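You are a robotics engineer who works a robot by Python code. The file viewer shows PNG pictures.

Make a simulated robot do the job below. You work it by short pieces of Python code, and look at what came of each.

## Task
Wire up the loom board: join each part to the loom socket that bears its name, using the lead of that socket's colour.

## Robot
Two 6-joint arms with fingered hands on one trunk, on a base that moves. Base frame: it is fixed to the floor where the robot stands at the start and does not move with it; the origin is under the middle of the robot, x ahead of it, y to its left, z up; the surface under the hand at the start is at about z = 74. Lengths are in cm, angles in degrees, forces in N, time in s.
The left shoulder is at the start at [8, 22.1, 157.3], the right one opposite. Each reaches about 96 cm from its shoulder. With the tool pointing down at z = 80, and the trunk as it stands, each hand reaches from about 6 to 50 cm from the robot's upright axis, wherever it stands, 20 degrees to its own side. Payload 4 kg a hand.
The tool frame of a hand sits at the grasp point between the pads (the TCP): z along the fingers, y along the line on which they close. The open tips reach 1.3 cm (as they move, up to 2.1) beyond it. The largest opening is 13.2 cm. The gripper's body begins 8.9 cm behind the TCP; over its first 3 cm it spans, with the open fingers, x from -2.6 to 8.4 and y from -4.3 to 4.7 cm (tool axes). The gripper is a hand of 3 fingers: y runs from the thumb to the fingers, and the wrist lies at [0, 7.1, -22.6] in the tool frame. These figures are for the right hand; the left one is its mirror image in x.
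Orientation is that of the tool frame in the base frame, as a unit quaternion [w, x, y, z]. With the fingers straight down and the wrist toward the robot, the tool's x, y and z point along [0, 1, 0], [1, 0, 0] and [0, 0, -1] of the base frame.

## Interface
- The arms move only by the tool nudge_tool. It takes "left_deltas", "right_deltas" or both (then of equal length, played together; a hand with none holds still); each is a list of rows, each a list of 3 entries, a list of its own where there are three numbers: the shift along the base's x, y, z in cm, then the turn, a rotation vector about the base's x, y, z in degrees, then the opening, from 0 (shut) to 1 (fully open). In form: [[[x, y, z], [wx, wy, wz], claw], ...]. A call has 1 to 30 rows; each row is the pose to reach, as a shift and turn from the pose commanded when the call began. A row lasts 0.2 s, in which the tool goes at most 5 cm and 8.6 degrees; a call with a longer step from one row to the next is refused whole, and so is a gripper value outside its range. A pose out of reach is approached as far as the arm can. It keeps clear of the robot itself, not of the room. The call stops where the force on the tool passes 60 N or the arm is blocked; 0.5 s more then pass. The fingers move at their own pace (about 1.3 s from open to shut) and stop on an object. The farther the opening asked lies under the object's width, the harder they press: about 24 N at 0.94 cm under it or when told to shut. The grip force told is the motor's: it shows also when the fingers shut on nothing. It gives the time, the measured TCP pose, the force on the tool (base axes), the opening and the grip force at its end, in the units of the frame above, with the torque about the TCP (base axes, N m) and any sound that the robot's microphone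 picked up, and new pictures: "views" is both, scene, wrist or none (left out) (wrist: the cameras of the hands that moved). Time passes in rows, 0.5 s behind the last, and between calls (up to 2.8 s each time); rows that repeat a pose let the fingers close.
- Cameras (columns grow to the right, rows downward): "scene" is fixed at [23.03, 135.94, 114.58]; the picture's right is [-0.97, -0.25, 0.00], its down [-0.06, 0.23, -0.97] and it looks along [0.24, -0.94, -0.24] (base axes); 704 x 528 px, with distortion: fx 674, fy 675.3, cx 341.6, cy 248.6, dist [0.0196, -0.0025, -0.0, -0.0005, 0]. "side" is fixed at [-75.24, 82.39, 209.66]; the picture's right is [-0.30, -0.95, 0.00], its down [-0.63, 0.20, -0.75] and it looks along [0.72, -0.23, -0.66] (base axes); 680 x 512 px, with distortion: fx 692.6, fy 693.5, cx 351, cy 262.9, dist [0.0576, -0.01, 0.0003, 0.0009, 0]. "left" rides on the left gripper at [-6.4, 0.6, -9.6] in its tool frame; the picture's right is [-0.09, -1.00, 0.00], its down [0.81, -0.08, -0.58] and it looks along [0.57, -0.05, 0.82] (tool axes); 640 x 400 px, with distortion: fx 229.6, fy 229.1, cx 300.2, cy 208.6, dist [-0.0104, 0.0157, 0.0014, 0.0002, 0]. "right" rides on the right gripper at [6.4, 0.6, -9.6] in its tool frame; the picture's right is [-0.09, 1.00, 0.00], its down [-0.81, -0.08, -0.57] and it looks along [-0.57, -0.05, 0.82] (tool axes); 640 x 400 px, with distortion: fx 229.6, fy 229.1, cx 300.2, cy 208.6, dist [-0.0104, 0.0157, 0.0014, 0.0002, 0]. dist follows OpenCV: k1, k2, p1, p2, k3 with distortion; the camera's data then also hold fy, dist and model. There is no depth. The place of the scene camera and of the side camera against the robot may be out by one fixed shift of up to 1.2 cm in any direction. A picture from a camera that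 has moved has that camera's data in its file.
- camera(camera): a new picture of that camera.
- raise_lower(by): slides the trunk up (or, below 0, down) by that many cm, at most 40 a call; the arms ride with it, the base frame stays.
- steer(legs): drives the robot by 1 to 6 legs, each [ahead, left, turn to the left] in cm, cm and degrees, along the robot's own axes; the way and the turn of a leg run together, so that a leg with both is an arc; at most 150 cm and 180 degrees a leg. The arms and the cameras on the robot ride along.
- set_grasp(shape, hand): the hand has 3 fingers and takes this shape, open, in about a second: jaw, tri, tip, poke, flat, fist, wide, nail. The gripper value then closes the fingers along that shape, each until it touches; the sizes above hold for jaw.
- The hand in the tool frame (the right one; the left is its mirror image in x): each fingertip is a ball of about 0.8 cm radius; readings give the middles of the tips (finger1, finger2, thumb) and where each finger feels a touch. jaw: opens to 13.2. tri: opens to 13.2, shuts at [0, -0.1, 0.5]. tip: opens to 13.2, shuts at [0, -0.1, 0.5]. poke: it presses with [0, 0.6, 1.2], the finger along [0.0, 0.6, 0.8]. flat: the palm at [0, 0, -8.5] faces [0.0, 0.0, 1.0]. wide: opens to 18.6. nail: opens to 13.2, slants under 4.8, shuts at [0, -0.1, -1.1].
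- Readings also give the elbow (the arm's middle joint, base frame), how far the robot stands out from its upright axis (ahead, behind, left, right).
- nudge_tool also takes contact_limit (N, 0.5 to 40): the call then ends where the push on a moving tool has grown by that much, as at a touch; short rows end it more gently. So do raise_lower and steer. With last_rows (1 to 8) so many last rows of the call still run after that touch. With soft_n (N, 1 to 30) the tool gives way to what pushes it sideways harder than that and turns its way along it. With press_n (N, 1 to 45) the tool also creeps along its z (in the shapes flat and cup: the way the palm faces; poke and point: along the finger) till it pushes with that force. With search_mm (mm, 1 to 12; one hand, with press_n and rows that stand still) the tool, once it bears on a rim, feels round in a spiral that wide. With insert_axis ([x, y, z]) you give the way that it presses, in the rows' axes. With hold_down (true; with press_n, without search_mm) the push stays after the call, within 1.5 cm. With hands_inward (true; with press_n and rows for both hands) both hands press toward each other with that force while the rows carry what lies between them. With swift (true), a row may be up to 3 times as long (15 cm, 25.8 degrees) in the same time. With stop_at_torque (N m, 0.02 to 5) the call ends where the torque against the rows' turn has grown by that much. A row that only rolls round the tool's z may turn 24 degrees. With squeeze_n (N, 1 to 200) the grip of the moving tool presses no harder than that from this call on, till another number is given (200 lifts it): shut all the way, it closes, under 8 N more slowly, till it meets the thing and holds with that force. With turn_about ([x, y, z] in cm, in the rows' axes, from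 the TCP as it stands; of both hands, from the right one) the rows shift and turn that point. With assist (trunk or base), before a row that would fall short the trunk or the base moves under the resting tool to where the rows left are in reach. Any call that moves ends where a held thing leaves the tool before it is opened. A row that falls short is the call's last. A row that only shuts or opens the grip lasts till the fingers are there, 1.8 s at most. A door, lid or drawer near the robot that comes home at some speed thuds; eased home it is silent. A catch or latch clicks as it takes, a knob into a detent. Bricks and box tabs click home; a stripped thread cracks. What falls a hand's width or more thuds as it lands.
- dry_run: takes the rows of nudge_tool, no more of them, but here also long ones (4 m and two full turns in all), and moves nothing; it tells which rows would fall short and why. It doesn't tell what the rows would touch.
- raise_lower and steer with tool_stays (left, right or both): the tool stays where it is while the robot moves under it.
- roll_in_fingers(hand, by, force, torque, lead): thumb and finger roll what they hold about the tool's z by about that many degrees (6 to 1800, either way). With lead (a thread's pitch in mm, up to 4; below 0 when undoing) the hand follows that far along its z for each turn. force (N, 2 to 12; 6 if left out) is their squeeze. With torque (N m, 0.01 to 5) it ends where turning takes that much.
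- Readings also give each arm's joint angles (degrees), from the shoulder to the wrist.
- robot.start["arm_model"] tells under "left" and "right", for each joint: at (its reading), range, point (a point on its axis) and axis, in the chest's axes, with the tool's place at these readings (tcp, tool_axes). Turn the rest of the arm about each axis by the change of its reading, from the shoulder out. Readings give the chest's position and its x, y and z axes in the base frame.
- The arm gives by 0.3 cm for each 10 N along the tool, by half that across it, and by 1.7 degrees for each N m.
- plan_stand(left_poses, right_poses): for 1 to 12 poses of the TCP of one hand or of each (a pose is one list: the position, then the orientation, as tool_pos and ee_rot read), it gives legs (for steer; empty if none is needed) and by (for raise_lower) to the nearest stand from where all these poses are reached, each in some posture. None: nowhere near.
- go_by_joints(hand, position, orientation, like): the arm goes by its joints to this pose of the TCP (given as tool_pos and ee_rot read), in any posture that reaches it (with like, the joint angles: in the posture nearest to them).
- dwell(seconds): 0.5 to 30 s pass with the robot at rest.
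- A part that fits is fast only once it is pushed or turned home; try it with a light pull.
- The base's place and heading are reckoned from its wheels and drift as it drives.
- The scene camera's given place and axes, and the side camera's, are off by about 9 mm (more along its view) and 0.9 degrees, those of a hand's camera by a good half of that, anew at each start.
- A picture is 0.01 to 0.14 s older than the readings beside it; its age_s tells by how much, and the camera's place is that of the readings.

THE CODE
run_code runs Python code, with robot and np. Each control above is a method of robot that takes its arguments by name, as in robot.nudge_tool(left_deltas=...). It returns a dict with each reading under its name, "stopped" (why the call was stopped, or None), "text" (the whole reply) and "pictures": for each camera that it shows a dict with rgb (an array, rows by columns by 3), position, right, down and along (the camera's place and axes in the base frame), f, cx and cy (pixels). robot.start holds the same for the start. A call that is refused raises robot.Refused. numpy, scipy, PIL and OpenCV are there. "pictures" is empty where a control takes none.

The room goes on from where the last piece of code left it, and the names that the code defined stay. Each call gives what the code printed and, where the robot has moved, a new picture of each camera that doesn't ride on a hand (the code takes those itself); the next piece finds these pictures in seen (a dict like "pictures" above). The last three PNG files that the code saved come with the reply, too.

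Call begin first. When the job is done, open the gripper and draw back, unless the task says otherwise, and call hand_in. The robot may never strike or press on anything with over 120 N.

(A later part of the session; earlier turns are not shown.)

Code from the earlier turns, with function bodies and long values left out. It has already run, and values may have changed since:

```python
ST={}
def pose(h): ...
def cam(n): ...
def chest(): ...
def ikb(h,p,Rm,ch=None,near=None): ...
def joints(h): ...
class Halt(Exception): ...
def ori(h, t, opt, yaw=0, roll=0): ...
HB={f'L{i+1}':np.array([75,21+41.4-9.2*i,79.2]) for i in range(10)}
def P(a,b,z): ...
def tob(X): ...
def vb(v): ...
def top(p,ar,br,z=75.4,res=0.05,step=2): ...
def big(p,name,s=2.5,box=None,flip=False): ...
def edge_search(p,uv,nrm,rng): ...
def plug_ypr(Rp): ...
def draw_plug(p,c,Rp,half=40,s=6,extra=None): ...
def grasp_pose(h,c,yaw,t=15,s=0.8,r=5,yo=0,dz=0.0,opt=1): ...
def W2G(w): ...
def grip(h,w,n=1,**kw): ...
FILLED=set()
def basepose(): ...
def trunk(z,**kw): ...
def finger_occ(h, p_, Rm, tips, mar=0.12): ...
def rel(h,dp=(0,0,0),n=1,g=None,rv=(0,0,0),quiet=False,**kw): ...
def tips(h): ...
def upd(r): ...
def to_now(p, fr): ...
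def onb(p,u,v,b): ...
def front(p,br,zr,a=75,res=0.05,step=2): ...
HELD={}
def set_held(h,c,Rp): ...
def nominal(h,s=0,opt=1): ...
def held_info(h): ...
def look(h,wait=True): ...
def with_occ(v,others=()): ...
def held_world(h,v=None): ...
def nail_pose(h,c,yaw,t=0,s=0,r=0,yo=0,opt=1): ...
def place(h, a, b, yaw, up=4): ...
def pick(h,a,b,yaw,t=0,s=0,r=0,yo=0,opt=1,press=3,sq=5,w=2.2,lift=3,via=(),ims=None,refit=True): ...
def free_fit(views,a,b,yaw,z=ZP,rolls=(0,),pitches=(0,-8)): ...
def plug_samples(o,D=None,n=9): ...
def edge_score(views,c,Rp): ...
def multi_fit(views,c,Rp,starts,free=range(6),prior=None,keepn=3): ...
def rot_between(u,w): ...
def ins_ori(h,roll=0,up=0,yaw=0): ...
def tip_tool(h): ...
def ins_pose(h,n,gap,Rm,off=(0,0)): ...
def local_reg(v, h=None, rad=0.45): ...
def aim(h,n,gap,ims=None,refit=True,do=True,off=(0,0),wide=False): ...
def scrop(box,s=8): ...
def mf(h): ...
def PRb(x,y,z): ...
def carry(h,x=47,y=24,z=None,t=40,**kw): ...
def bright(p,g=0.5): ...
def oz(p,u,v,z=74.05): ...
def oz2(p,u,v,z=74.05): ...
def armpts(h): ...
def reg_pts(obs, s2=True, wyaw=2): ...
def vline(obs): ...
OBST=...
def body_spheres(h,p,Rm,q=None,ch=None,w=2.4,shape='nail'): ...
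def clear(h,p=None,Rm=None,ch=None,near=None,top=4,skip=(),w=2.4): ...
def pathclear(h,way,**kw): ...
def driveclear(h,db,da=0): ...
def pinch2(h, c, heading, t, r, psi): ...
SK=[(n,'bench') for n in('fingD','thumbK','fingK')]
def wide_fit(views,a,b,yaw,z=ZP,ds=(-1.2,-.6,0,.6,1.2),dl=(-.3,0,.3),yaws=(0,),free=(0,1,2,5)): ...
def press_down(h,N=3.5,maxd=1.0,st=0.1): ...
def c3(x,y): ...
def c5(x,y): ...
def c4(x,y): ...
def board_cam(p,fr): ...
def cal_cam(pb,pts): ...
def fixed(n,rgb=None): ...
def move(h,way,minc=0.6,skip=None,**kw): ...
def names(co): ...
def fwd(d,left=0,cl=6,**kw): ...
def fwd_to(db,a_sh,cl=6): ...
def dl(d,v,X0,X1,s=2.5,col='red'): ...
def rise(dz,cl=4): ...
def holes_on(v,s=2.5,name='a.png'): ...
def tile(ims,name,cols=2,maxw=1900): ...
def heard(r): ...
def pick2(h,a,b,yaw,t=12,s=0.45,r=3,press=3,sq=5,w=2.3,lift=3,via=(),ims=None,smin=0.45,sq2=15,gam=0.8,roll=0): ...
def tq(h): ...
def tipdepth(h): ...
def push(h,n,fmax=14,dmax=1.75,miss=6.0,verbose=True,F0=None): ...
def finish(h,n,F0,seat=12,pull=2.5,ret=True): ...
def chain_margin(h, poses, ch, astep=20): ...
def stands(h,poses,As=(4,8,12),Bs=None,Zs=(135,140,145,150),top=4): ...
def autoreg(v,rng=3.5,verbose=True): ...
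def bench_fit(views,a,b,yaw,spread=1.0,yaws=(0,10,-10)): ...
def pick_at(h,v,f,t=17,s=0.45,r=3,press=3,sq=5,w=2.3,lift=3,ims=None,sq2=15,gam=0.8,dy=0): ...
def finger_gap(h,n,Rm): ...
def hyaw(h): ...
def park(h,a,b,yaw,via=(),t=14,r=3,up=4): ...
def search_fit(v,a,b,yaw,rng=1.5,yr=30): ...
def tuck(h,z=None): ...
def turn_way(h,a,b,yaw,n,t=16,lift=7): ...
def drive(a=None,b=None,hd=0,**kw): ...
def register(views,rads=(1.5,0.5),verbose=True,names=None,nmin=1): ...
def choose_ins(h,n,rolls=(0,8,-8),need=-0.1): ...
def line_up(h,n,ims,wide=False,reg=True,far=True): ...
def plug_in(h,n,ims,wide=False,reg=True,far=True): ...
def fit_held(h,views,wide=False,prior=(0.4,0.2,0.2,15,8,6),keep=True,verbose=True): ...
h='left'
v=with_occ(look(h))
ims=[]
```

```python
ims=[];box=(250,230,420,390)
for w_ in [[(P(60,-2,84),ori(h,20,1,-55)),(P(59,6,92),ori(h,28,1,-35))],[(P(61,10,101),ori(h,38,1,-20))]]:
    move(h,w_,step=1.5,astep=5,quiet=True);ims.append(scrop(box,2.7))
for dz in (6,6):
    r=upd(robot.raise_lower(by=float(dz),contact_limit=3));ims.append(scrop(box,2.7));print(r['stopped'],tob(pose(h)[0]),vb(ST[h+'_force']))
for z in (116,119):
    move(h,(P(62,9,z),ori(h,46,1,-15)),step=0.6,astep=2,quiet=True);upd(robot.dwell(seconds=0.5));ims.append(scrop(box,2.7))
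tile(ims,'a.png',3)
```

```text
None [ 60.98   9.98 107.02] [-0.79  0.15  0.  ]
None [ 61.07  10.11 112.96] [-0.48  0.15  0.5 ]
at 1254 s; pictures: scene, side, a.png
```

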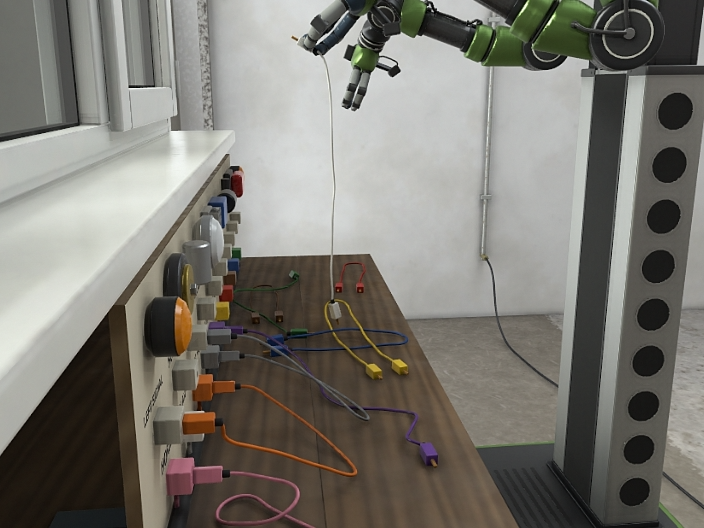

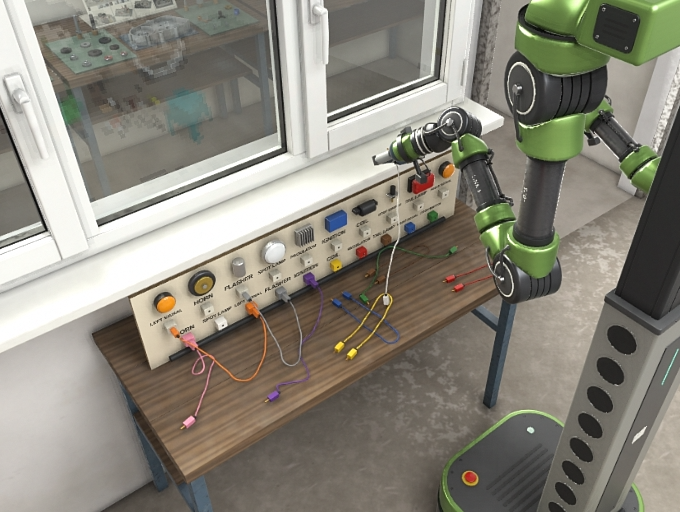

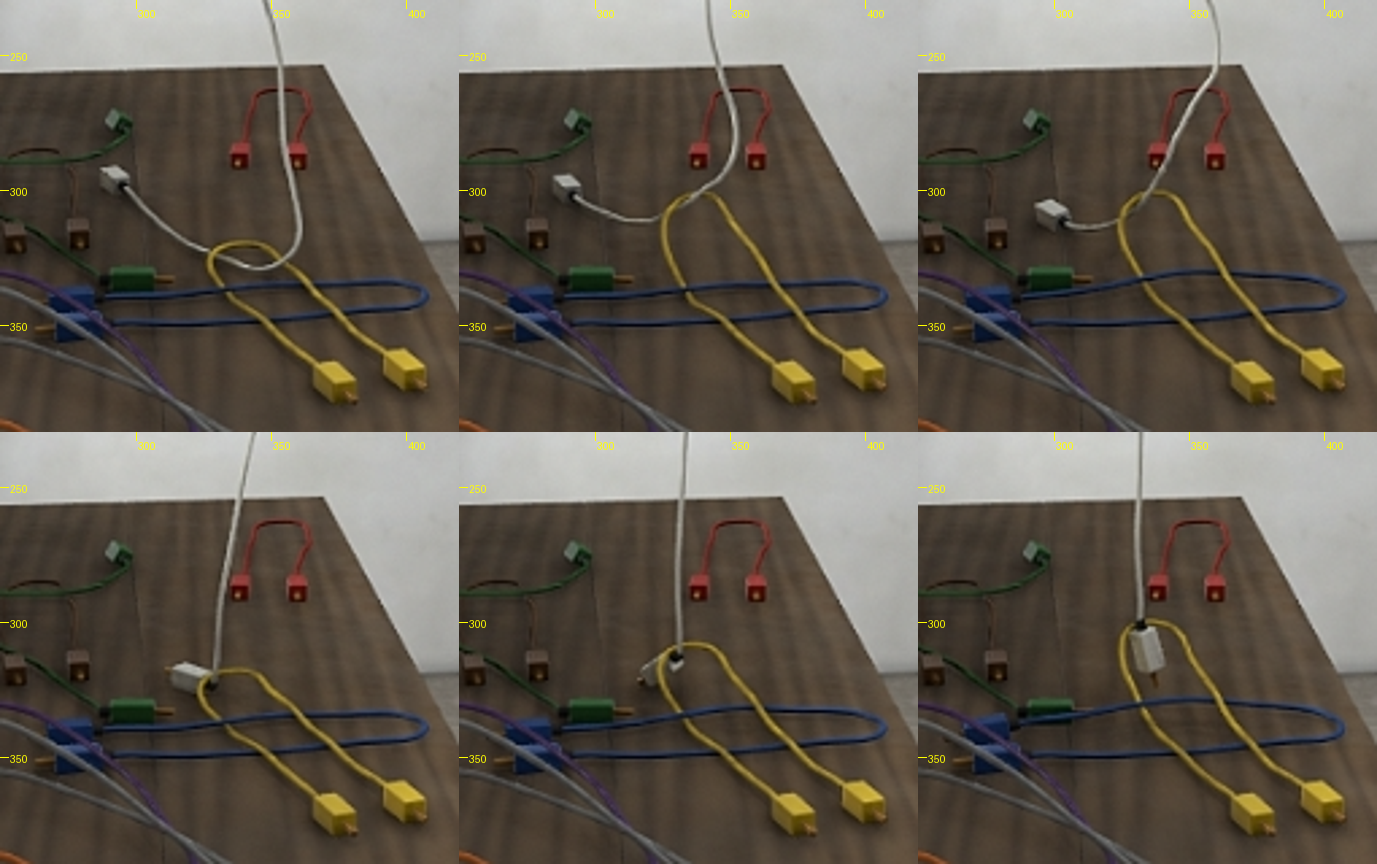

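```python
ims=[];box=(270,250,400,370)
for tgt in [(63.5,6.5,119),(65,3,119),(65,2,121)]:
    move(h,(P(*tgt),None),step=0.6,quiet=True);upd(robot.dwell(seconds=0.7));ims.append(scrop(box,3.6))
ims.append(big(cam('side'),None,4.3,(340,260,440,360)))
tile(ims,'a.png',4)
```

```text
at 1261 s; pictures: scene, side, a.png
```

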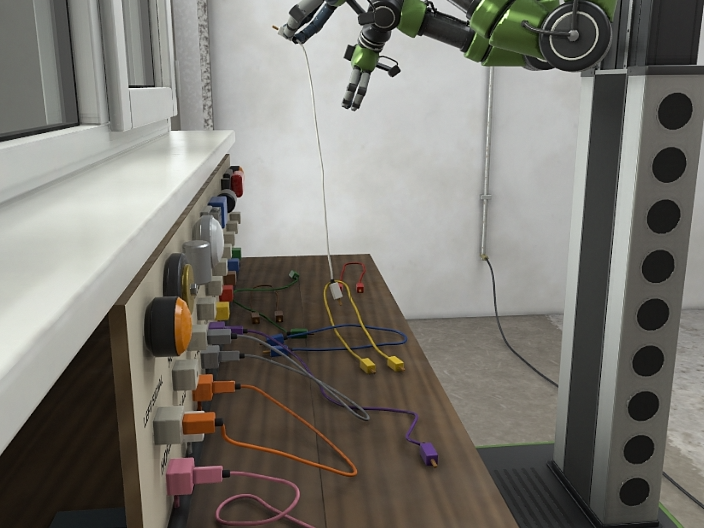

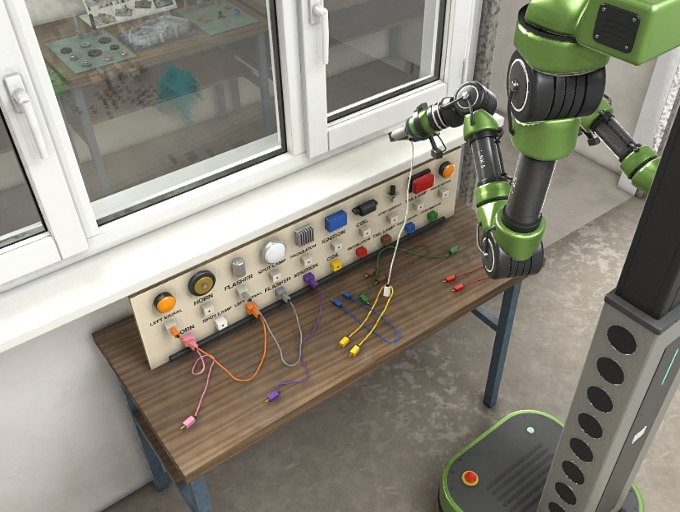

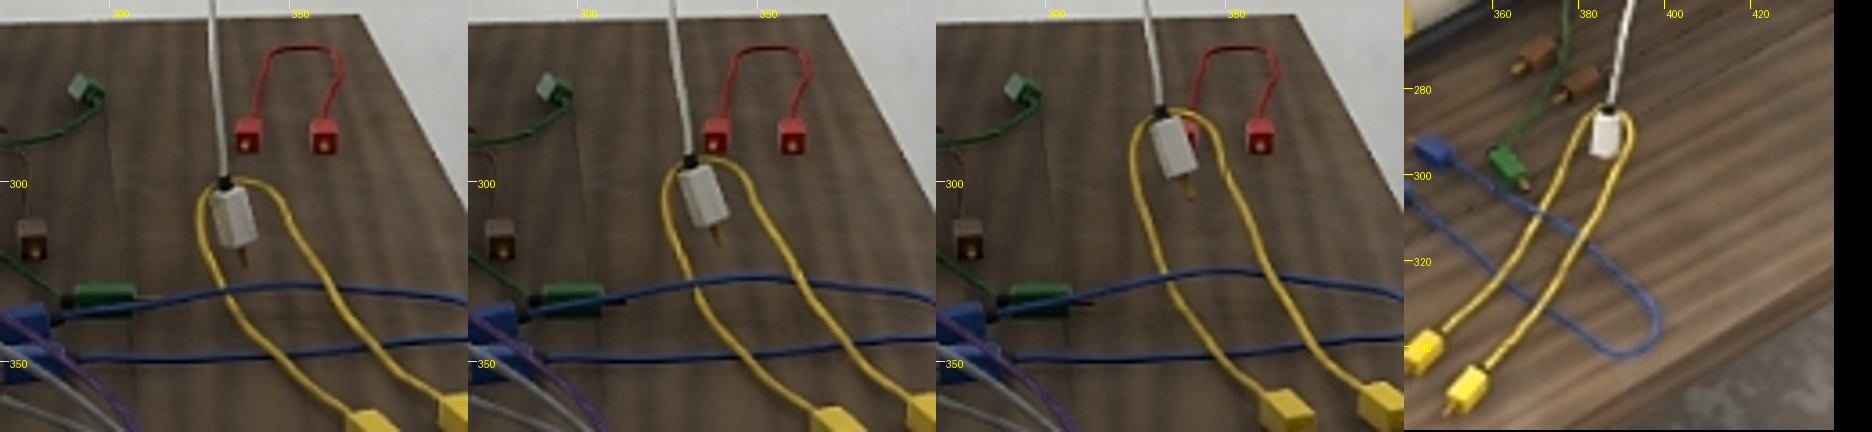

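```python
ims=[];box=(270,250,400,370)
for tgt in [(62,10,119.5),(60,16,119.5),(58.5,22,119.5)]:
    move(h,(P(*tgt),None),step=0.8,quiet=True);upd(robot.dwell(seconds=0.7));ims.append(scrop(box,3.6))
ims.append(big(cam('side'),None,4.3,(330,260,430,360)))
tile(ims,'a.png',4)
```

```text
at 1270 s; pictures: scene, side, a.png
```

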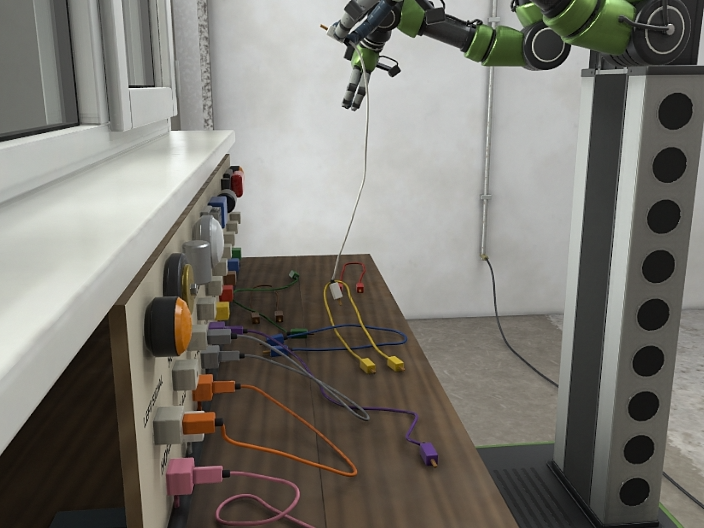

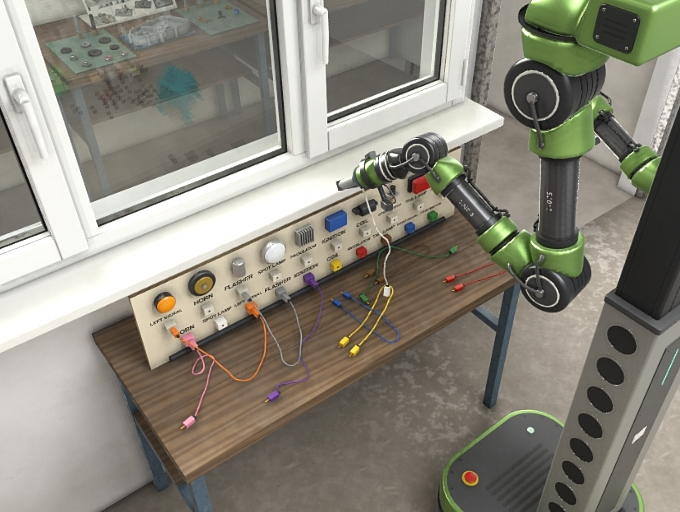

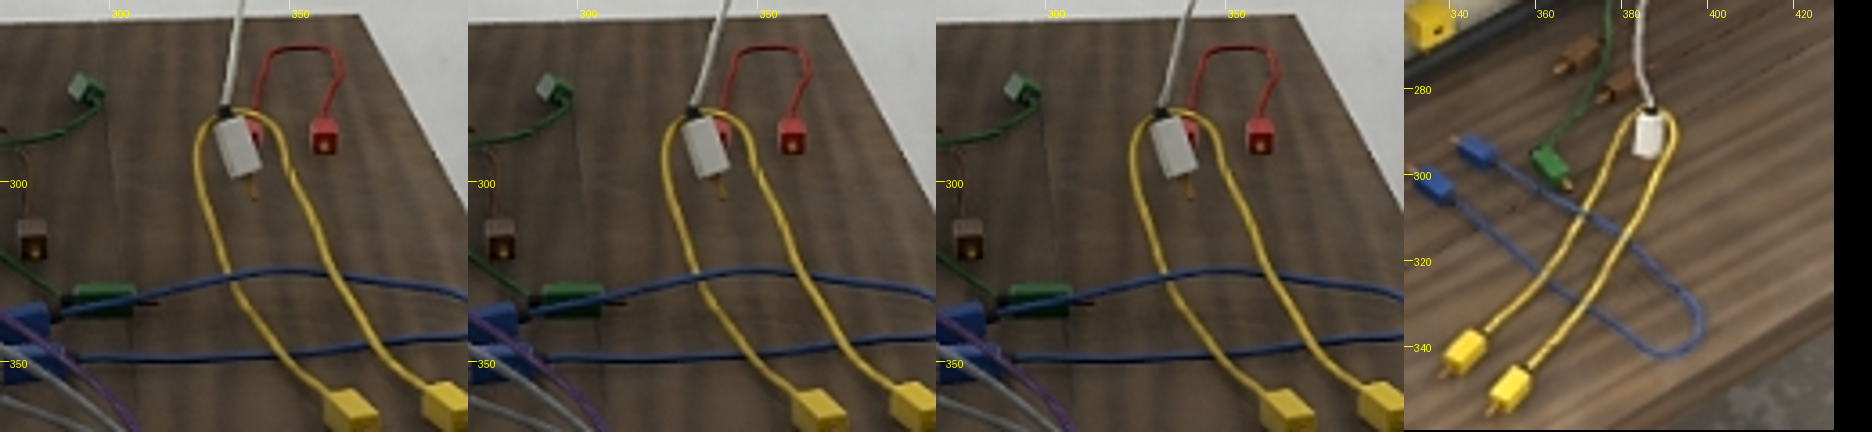

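```python
ims=[];box=(270,250,400,370)
for tgt in [(62,10,117),(62,7,113),(62,3,108)]:
    move(h,(P(*tgt),ori(h,42,1,-15)),step=0.8,quiet=True);upd(robot.dwell(seconds=0.7));ims.append(scrop(box,3.6))
ims.append(big(cam('side'),None,4.3,(340,260,440,360)))
tile(ims,'a.png',4)
```

```text
at 1280 s; pictures: scene, side, a.png
```

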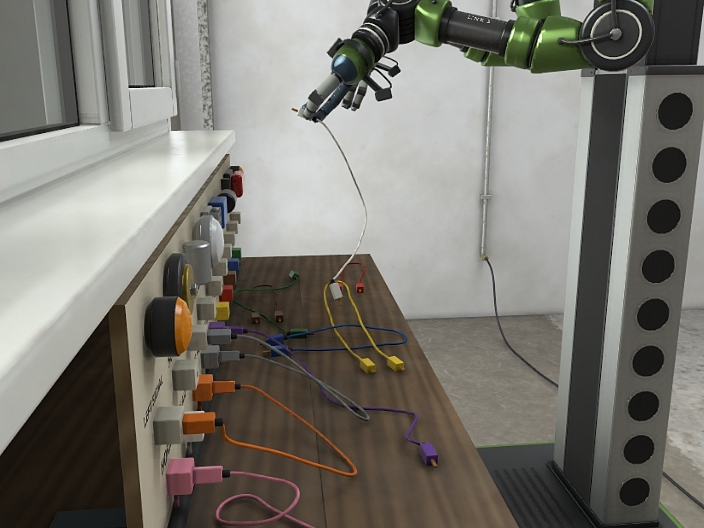

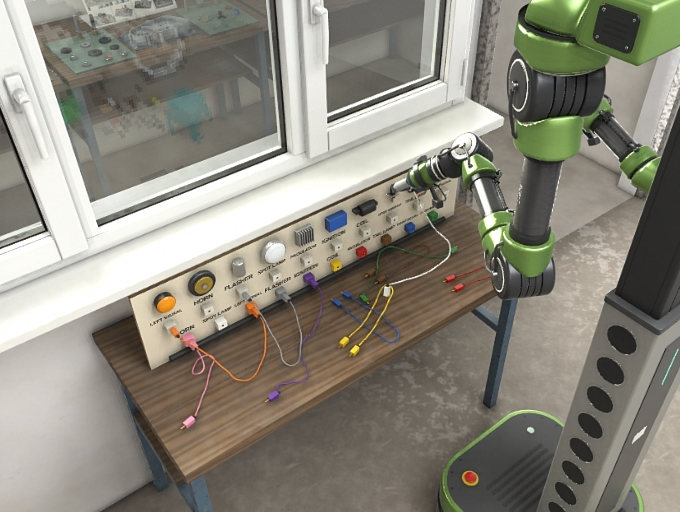

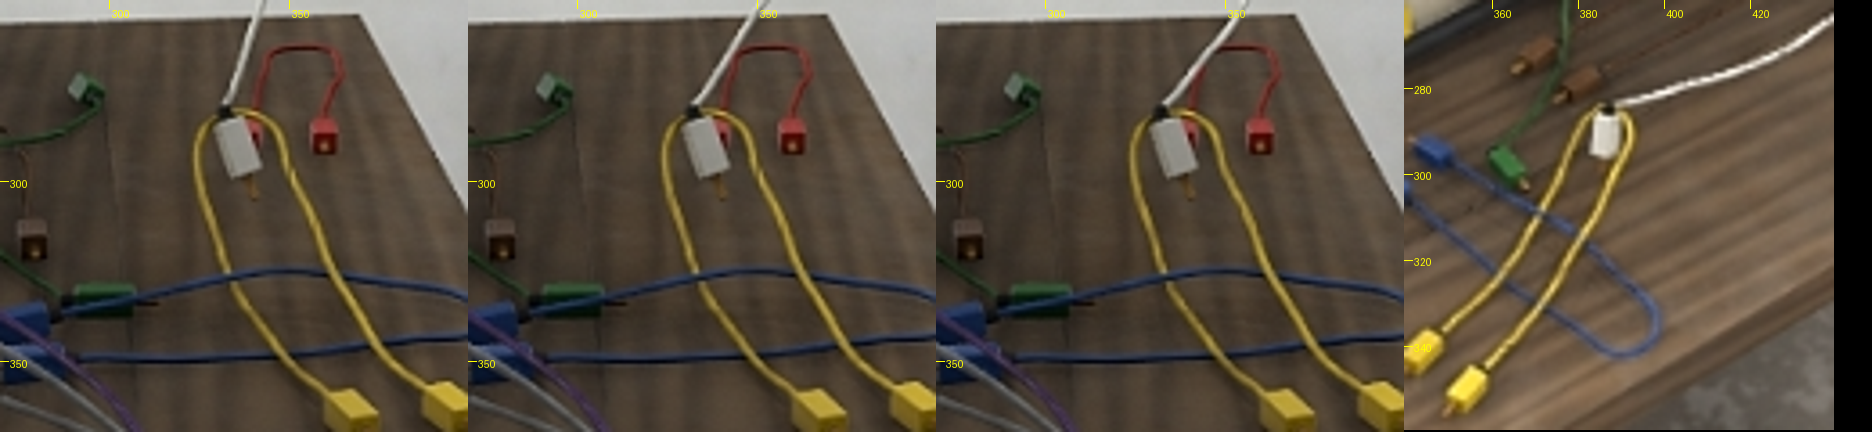

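```python
ims=[];box=(270,230,400,370)
move(h,[(P(61,12,114),None),(P(61,24,117),ori(h,46,1,-5))],step=1.2,quiet=True)
for tgt in [(61,26,119),(61,28,120),(61,30,121)]:
    r=move(h,(P(*tgt),None),step=0.4,quiet=True,contact_limit=2);upd(robot.dwell(seconds=0.7));ims.append(scrop(box,3.3));print(mf(h))
    if r['stopped']: break
ims.append(big(cam('side'),None,4.3,(320,250,420,360)))
tile(ims,'a.png',4)
```

```text
[ 0.07 -0.   -0.18]
[ 0.04 -0.34 -0.29]
[-0.26  0.01 -0.35]
at 1295 s; pictures: scene, side, a.png
```

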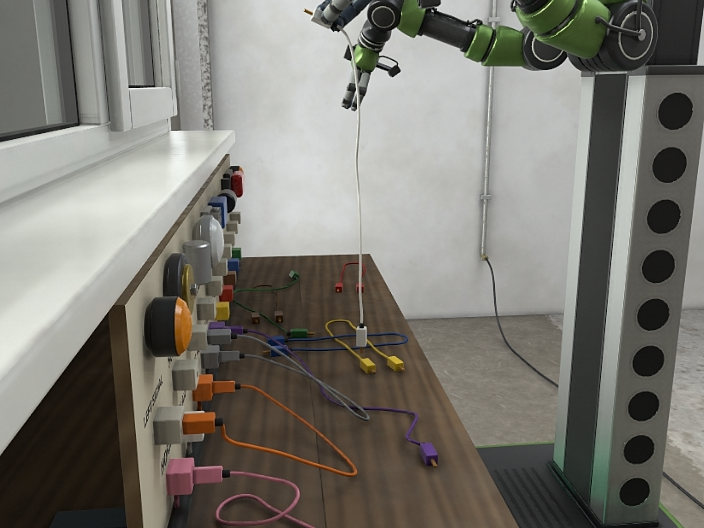

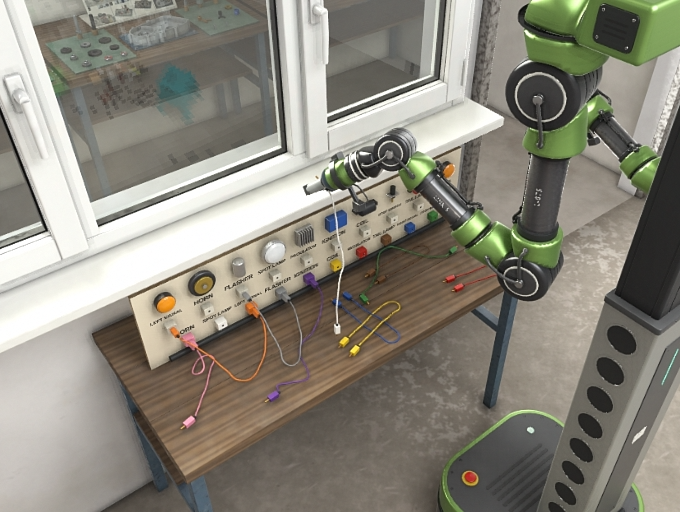

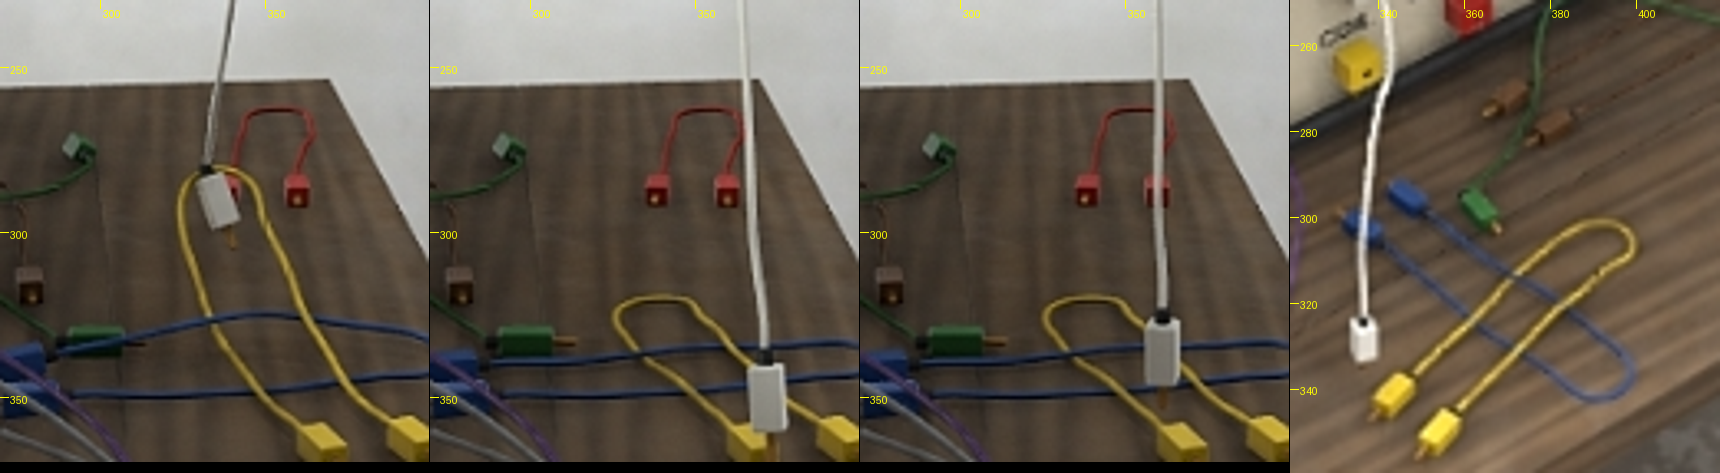

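```python
move(h,(P(59,14,125),ori(h,50,1,0)),step=1.2,quiet=True)
drive(10,48,0)
vr=with_occ(look('right'));autoreg(vr,1.5);print(basepose(),tob(pose(h)[0]))
ims=[];box=(230,330,560,528)
move(h,(P(57.5,67,119.5),ori(h,50,1,0)),step=1.0,astep=3,quiet=True);upd(robot.dwell(seconds=1.5));ims.append(big(cam('scene'),None,1.8,box))
move(h,[(P(57.5,67,116.5),None),(P(57.5,65,114.5),None),(P(57.5,60,111.5),ori(h,47,1,0))],step=0.7,astep=3,quiet=True);ims.append(scrop(box,1.8))
move(h,[(P(58,48,106),ori(h,38,1,0))],step=1.2,astep=4,quiet=True);ims.append(scrop(box,1.8))
tile(ims,'a.png',3)
```

```text
base [ 9.9 46.2  0.5] None
coarse 0.41 0 [-0.3 -0.1  0. ]
register: ['L6', 'U2', 'U6', 'U7', 'U8', 'U9'] med px 0.07 inl 6 dyaw -0.36 shift [0.09 0.08 0.08] ORGz -0.02
(np.float64(9.933805345132573), np.float64(47.19503675540265), np.float64(0.8628824147465366)) [ 58.94  68.84 124.98]
at 1313 s; pictures: scene, side, a.png
```

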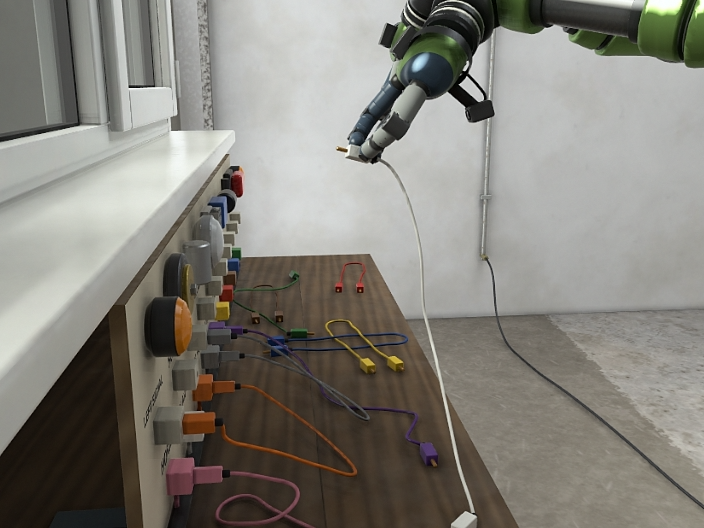

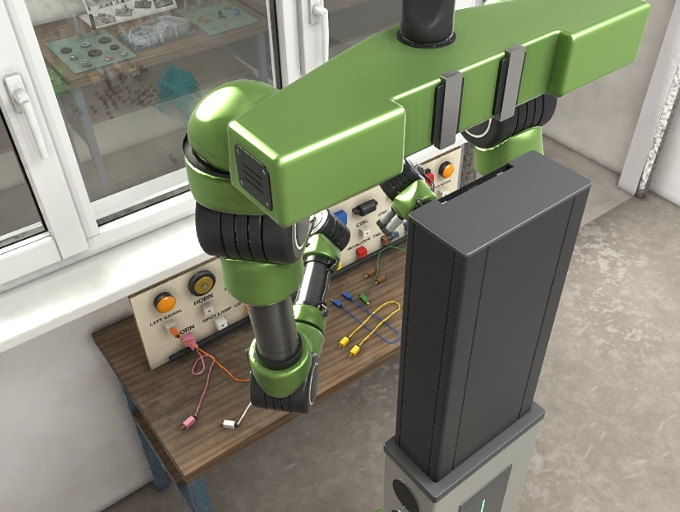

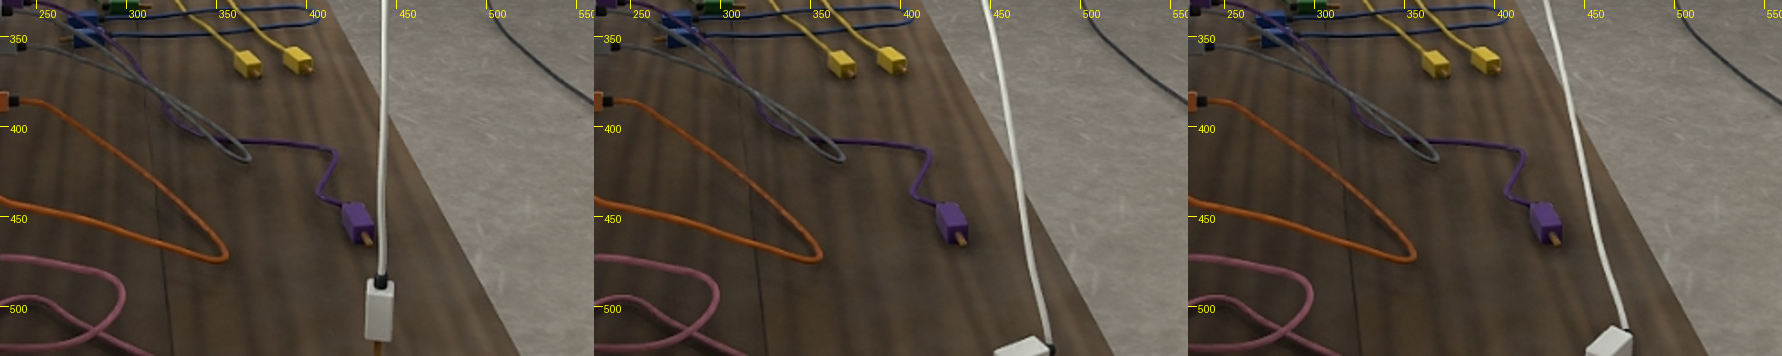

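```python
move(h,(P(63,44,103),ori(h,32,1,-10)),step=1.2,astep=4,quiet=True)
r=upd(robot.raise_lower(by=-12.0));print(tob(pose(h)[0]),tob(pose('right')[0]))
move(h,[(P(65,49,90),ori(h,22,1,-5)),(P(66,53,86),ins_ori(h,0,0)),(P(66,53.2,82),ins_ori(h,0,0))],step=1.2,astep=4,quiet=True)
v=look(h);big(v,'a.png',2)
```

```text
[62.98 43.87 91.1 ] [50.89 16.07 96.01]
at 1321 s; pictures: scene, side, a.png
```

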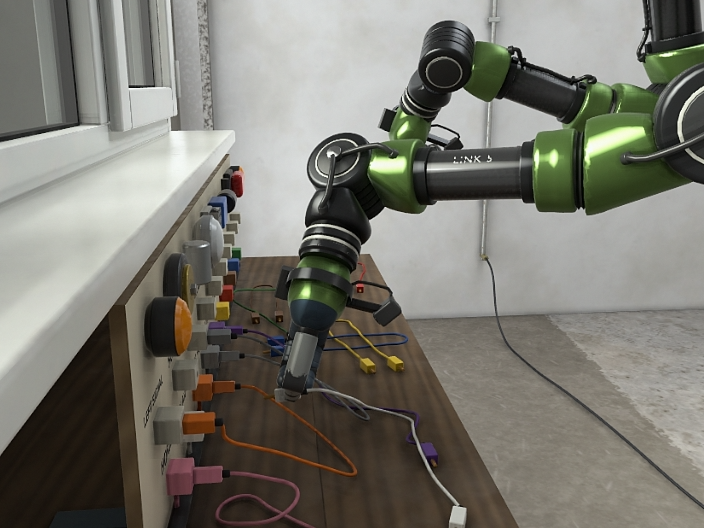

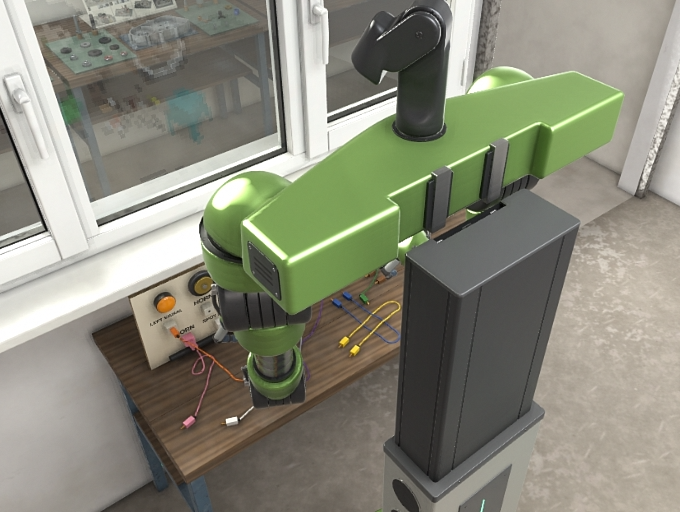

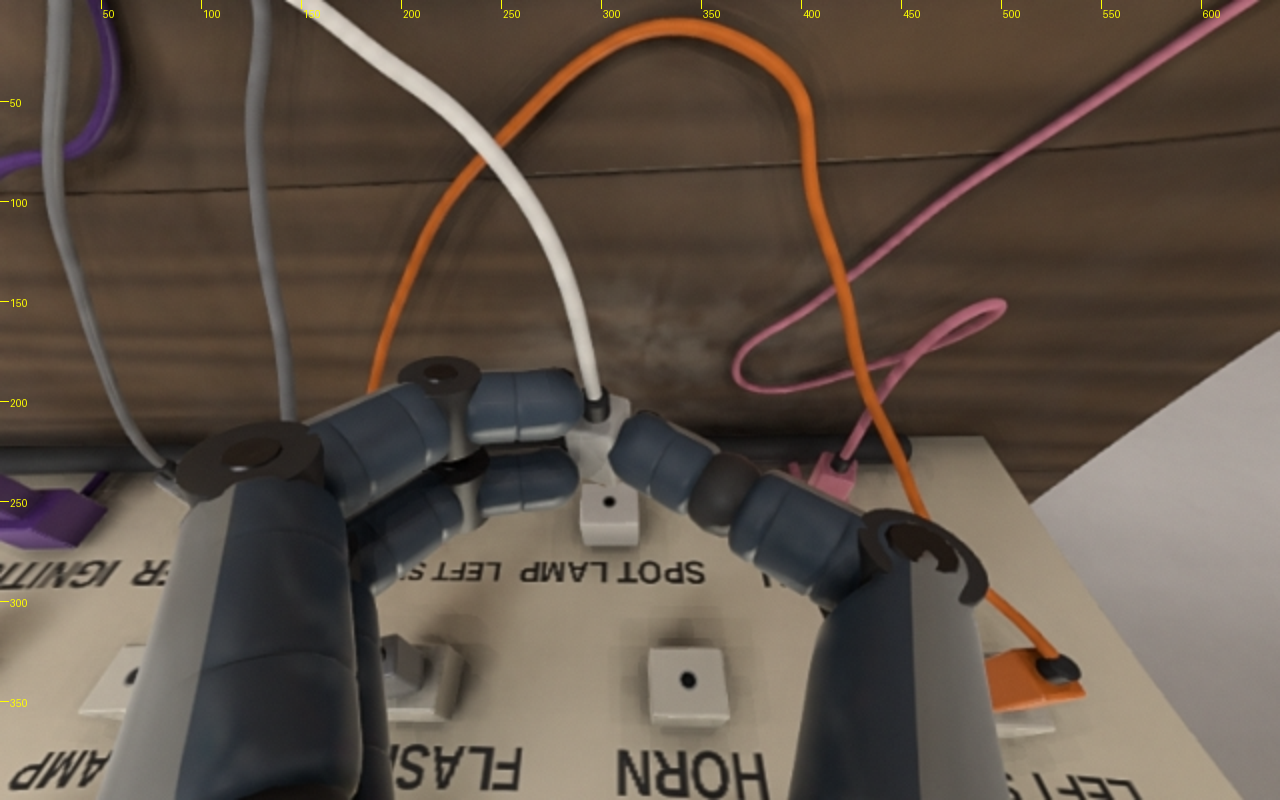

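```python
def sync_obst():
    for n in FILLED:
        _,b,z=HB[n];OBST['plug'+n]=((71.8,b-0.8,z-0.8),(75,b+0.8,z+0.8))
def choose_ins(h,n,rolls=(0,8,-8,15,-15),need=-0.1):
    sync_obst();best=None
    for up in (0,1.5,3,4):
        for ro in rolls:
            Rm=ins_ori(h,ro,up);p,_=ins_pose(h,n,-1.2,Rm);q,m=ikb(h,p,Rm,None,joints(h))
            if q is None or m<6: continue
            cl=dict(clear(h,p,Rm,skip=SK,top=25,w=2.4));cp_=min([v for k,v in cl.items() if k[1] in('parts','sill')]+[v-0.7 for k,v in cl.items() if k[1][:4]=='plug']+[9])
            if best is None or cp_>best[0]+0.12: best=(cp_,up,ro,m,Rm)
        if best and best[0]>=need: break
    if best is None: raise Halt('socket not in reach')
    print('  ins: clear %.1f up %.1f roll %d margin %.0f'%best[:4],'finger',finger_gap(h,n,best[4])[0]);return best[4]
ims=[]
try: res,F0=plug_in(h,'L2',ims,far=False)
finally:
    if ims: tile(ims,'a.png',3)
```

```text
register: ['L2', 'U2', 'U4'] med px 0.48 inl 2 dyaw -0.05 shift [-0.27  0.07  0.02] ORGz 0.01
  held c_tool [ 0.13 -0.18 -0.57] yaw 9.5 pin-up -21.0 roll 20.4 tip_tool [ 2.44 -0.56  0.32] s 0.551
  ins: clear 0.4 up 0.0 roll 0 margin 31 finger -0.05
  held c_tool [ 0.15 -0.18 -0.55] yaw 9.8 pin-up -21.0 roll 21.0 tip_tool [ 2.45 -0.57  0.35] s 0.585
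  holes ['L2'] shift [0.03 0.08 0.05] res 0.1
  hole-tip [ 2.89 -0.08  0.11] plug ypr [ 0.19 -0.17 17.43]
  ins: clear 0.3 up 0.0 roll 0 margin 31 finger -0.02
  held c_tool [ 0.12 -0.17 -0.58] yaw 9.6 pin-up -21.4 roll 20.5 tip_tool [ 2.42 -0.56  0.33] s 0.593
  holes ['L2'] shift [0.03 0.08 0.06] res 0.1
  hole-tip [ 2.94 -0.08  0.11] plug ypr [ 0.04 -0.6  17.01]
  held c_tool [ 0.16 -0.18 -0.54] yaw 9.6 pin-up -21.0 roll 21.0 tip_tool [ 2.46 -0.57  0.36] s 0.553
  holes ['L2'] shift [ 0.01 -0.02  0.02] res 0.0
  hole-tip [ 1.8   0.05 -0.07] plug ypr [-0.01 -0.35 17.54]
   d 1.27 F [-8.4 -1.8  1.6] T [ 0.04 -0.04 -0.03] 
  L2 home
  seat d 1.30 F [-12.7  -1.8   2.8]; pull d 1.20 F [ 3.4 -0.7  0.6]
at 1355 s; pictures: scene, side, a.png
```

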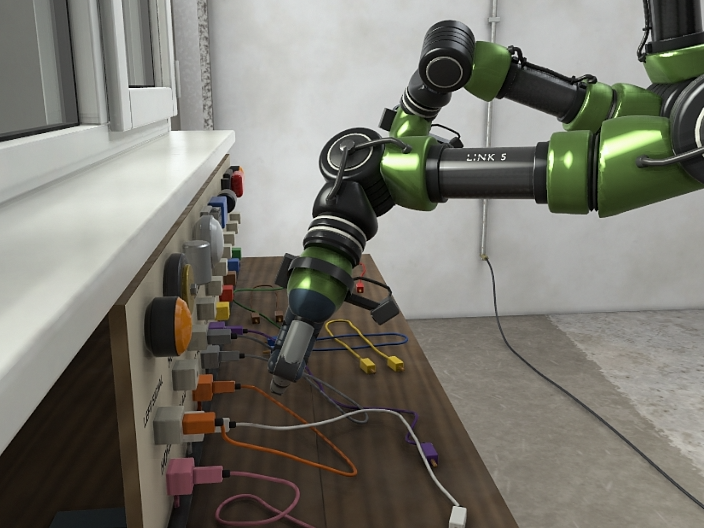

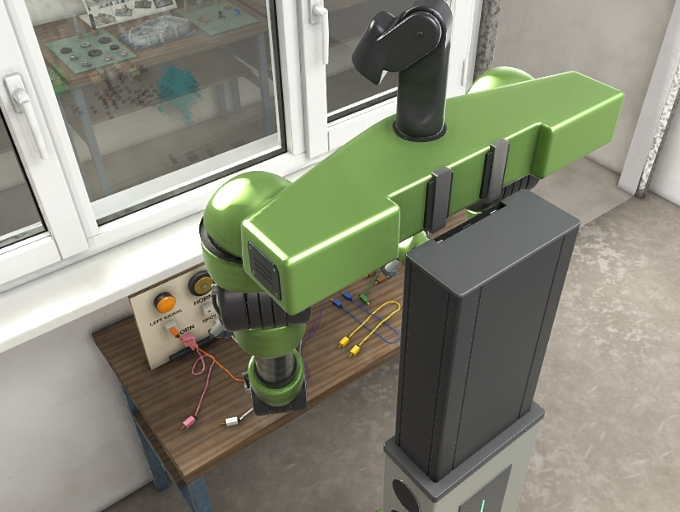

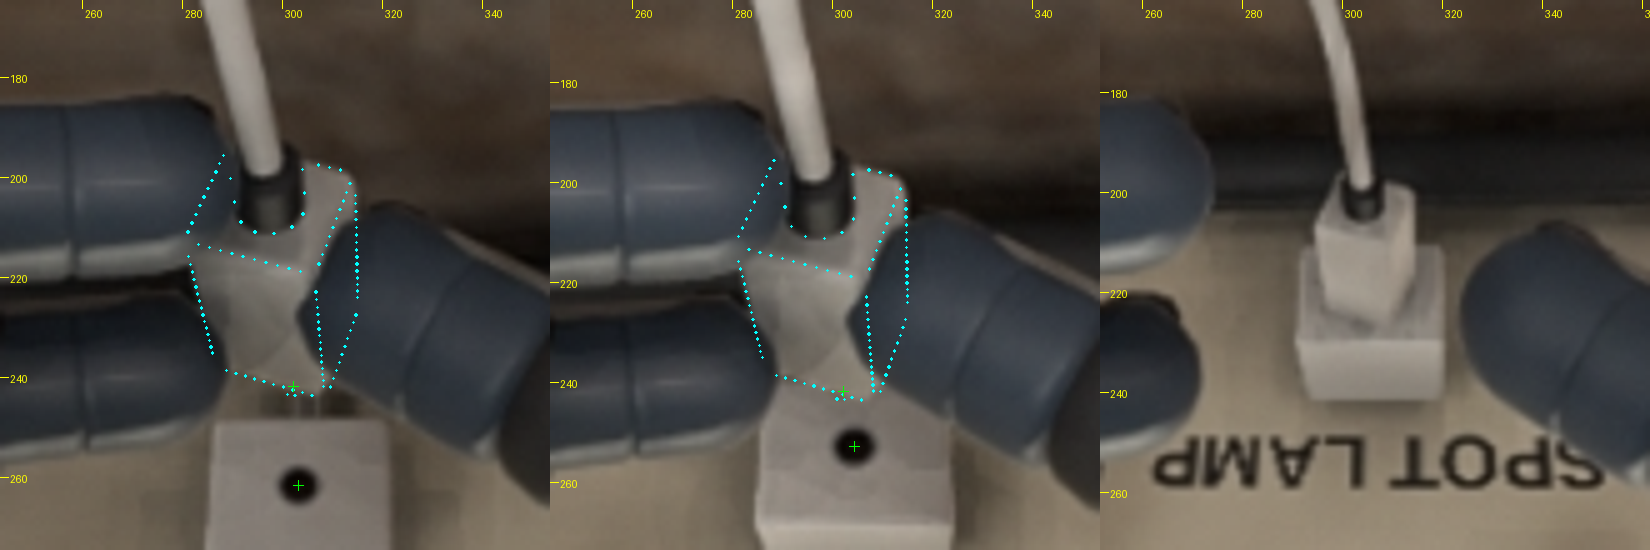

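```python
def tuck(h,z=None,y=32,x=40):
    p=tob(pose(h)[0]);up=[(P(min(p[0],60),p[1],max(p[2],90)),None)] if p[2]<90 or p[0]>60 else [];sg=1 if h=='left' else -1
    move(h,up+[(PRb(x,sg*y,chest()[0][2]-50 if z is None else z),ori(h,20,1,sg*max(0,y-32)))],step=3.5,quiet=True)
move(h,(P(66,53,91),None),step=2,quiet=True)
tuck('left',y=56,x=32)
h='right';move(h,[(P(50,45,92),ori(h,14,1,35)),(P(51,62,84),ori(h,14,1,70))],step=3.5,quiet=True)
v=with_occ(look(h))
tile([big(v,None,1.5),top(v,(44,72),(48,80),74.6,0.047,2)],'a.png')
```

```text
at 1366 s; pictures: scene, side, a.png
```

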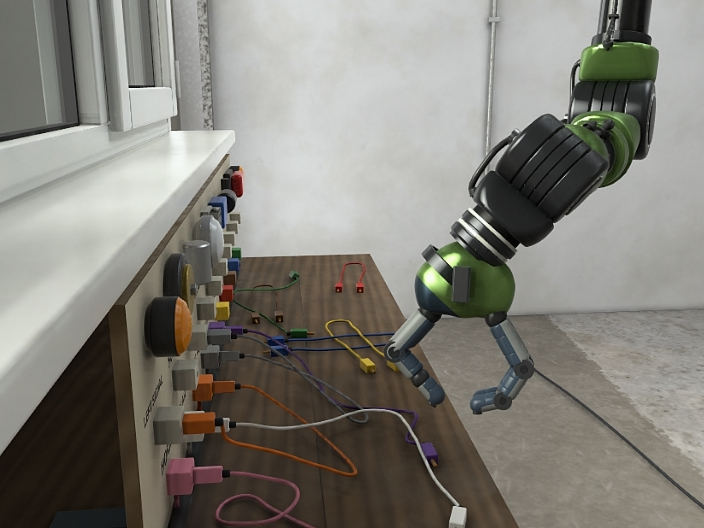

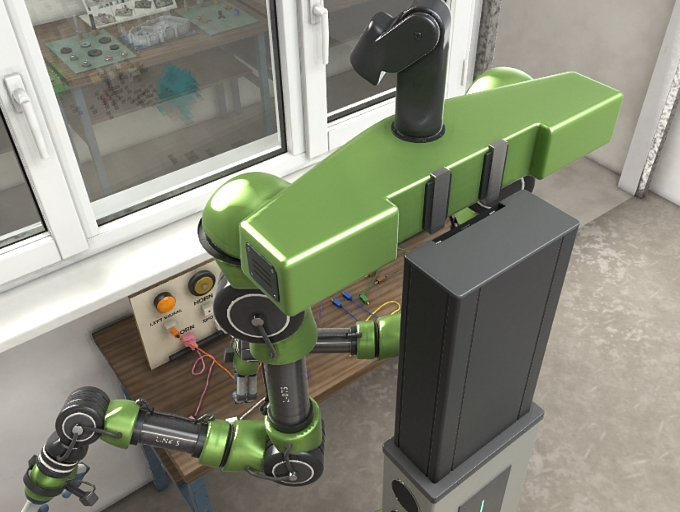

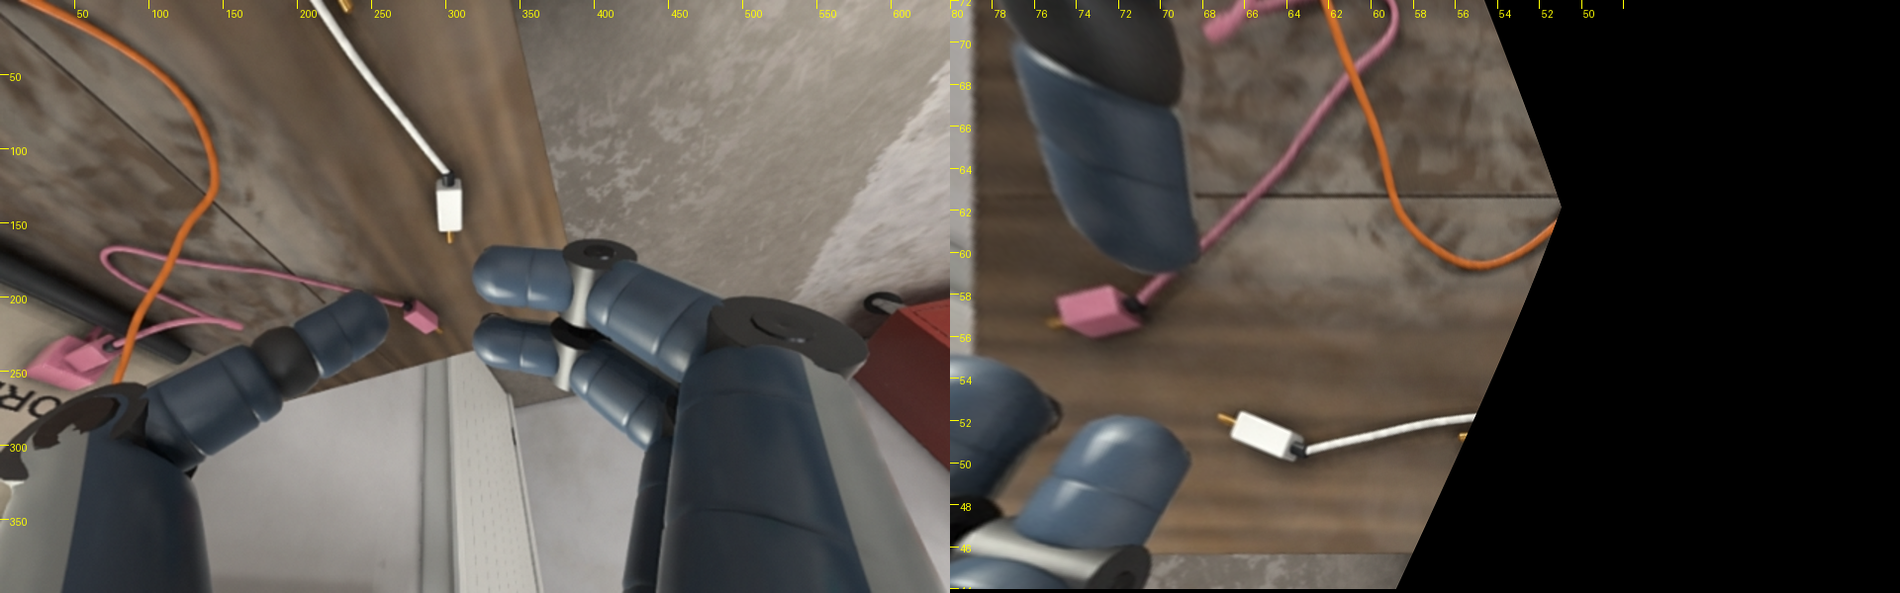

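```python
ims=[]
try:
    f=pick2(h,51.3,65,68,t=16,s=0.5,r=0,ims=ims,smin=0.55)
    if f['s']<0.45: raise Halt('check the grip')
    move(h,[(P(52,63,85),ori(h,16,1,55)),(P(54,54,94),ori(h,18,1,20)),(P(59,42,94),ori(h,18,1,0)),(P(64,36,89),ins_ori(h,0,0))],step=2,astep=6,quiet=True)
    res,F0=plug_in(h,'U4',ims)
finally:
    if ims: tile(ims,'a.png',3)
```

```text
bench fit [51.16 64.84 74.65] 67.7 s 0.858
  z plan 74.15 74.2 74.12 73.96 w 1.01
  expect c_tool [-0.31 -0.01 -0.46] yaw -0.0 pin-up -16.3 roll 0.0 tip_tool [-2.71 -0.02  0.24]
   tips [[1.19, 1.15, -1.08], [-1.24, 1.2, -1.04], [0.03, -1.24, -1.22]] touch [[0.71, 0.68, -0.77], [-1.01, 0.55, -0.89], [-0.07, -0.46, -1.25]] w 0.92 gf 10.8
  held c_tool [-0.29  0.   -0.66] yaw -8.0 pin-up -16.2 roll -9.3 tip_tool [-2.66 -0.33  0.04] s 0.702
register: ['L6', 'U4', 'U6'] med px 0.09 inl 3 dyaw 0.2 shift [ 0.18 -0.05  0.09] ORGz 0.09
  held c_tool [-0.16 -0.04 -0.62] yaw -13.1 pin-up -22.0 roll -27.1 tip_tool [-2.41 -0.56  0.32] s 0.575
  ins: clear 0.1 up 0.0 roll 0 margin 38 finger -0.02
  held c_tool [-0.24 -0.03 -0.5 ] yaw -12.0 pin-up -21.8 roll -26.5 tip_tool [-2.51 -0.51  0.42] s 0.57
  holes ['U4'] shift [ 0.   -0.01 -0.  ] res 0.0
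  hole-tip [ 2.77 -0.19  0.02] plug ypr [  1.29   0.43 -22.16]
  ins: clear 0.1 up 0.0 roll 0 margin 37 finger 0.08
  held c_tool [-0.24 -0.02 -0.51] yaw -12.0 pin-up -21.8 roll -26.9 tip_tool [-2.51 -0.51  0.42] s 0.576
  holes ['U4'] shift [ 0.   -0.01  0.  ] res 0.0
  hole-tip [ 2.78 -0.18  0.02] plug ypr [  1.29   0.42 -22.54]
  held c_tool [-0.27 -0.04 -0.46] yaw -12.0 pin-up -21.4 roll -27.0 tip_tool [-2.55 -0.52  0.46] s 0.566
  holes ['U4'] shift [0.04 0.2  0.05] res 0.1
  hole-tip [1.92 0.03 0.  ] plug ypr [  1.35   0.8  -22.59]
   d 1.30 F [-8.5 -0.8  0.9] T [ 0.04 -0.03 -0.05] 
  U4 home
  seat d 1.32 F [-12.3  -0.    2.9]; pull d 1.27 F [ 5.4 -1.7  0.4]
at 1414 s; pictures: scene, side, a.png
```

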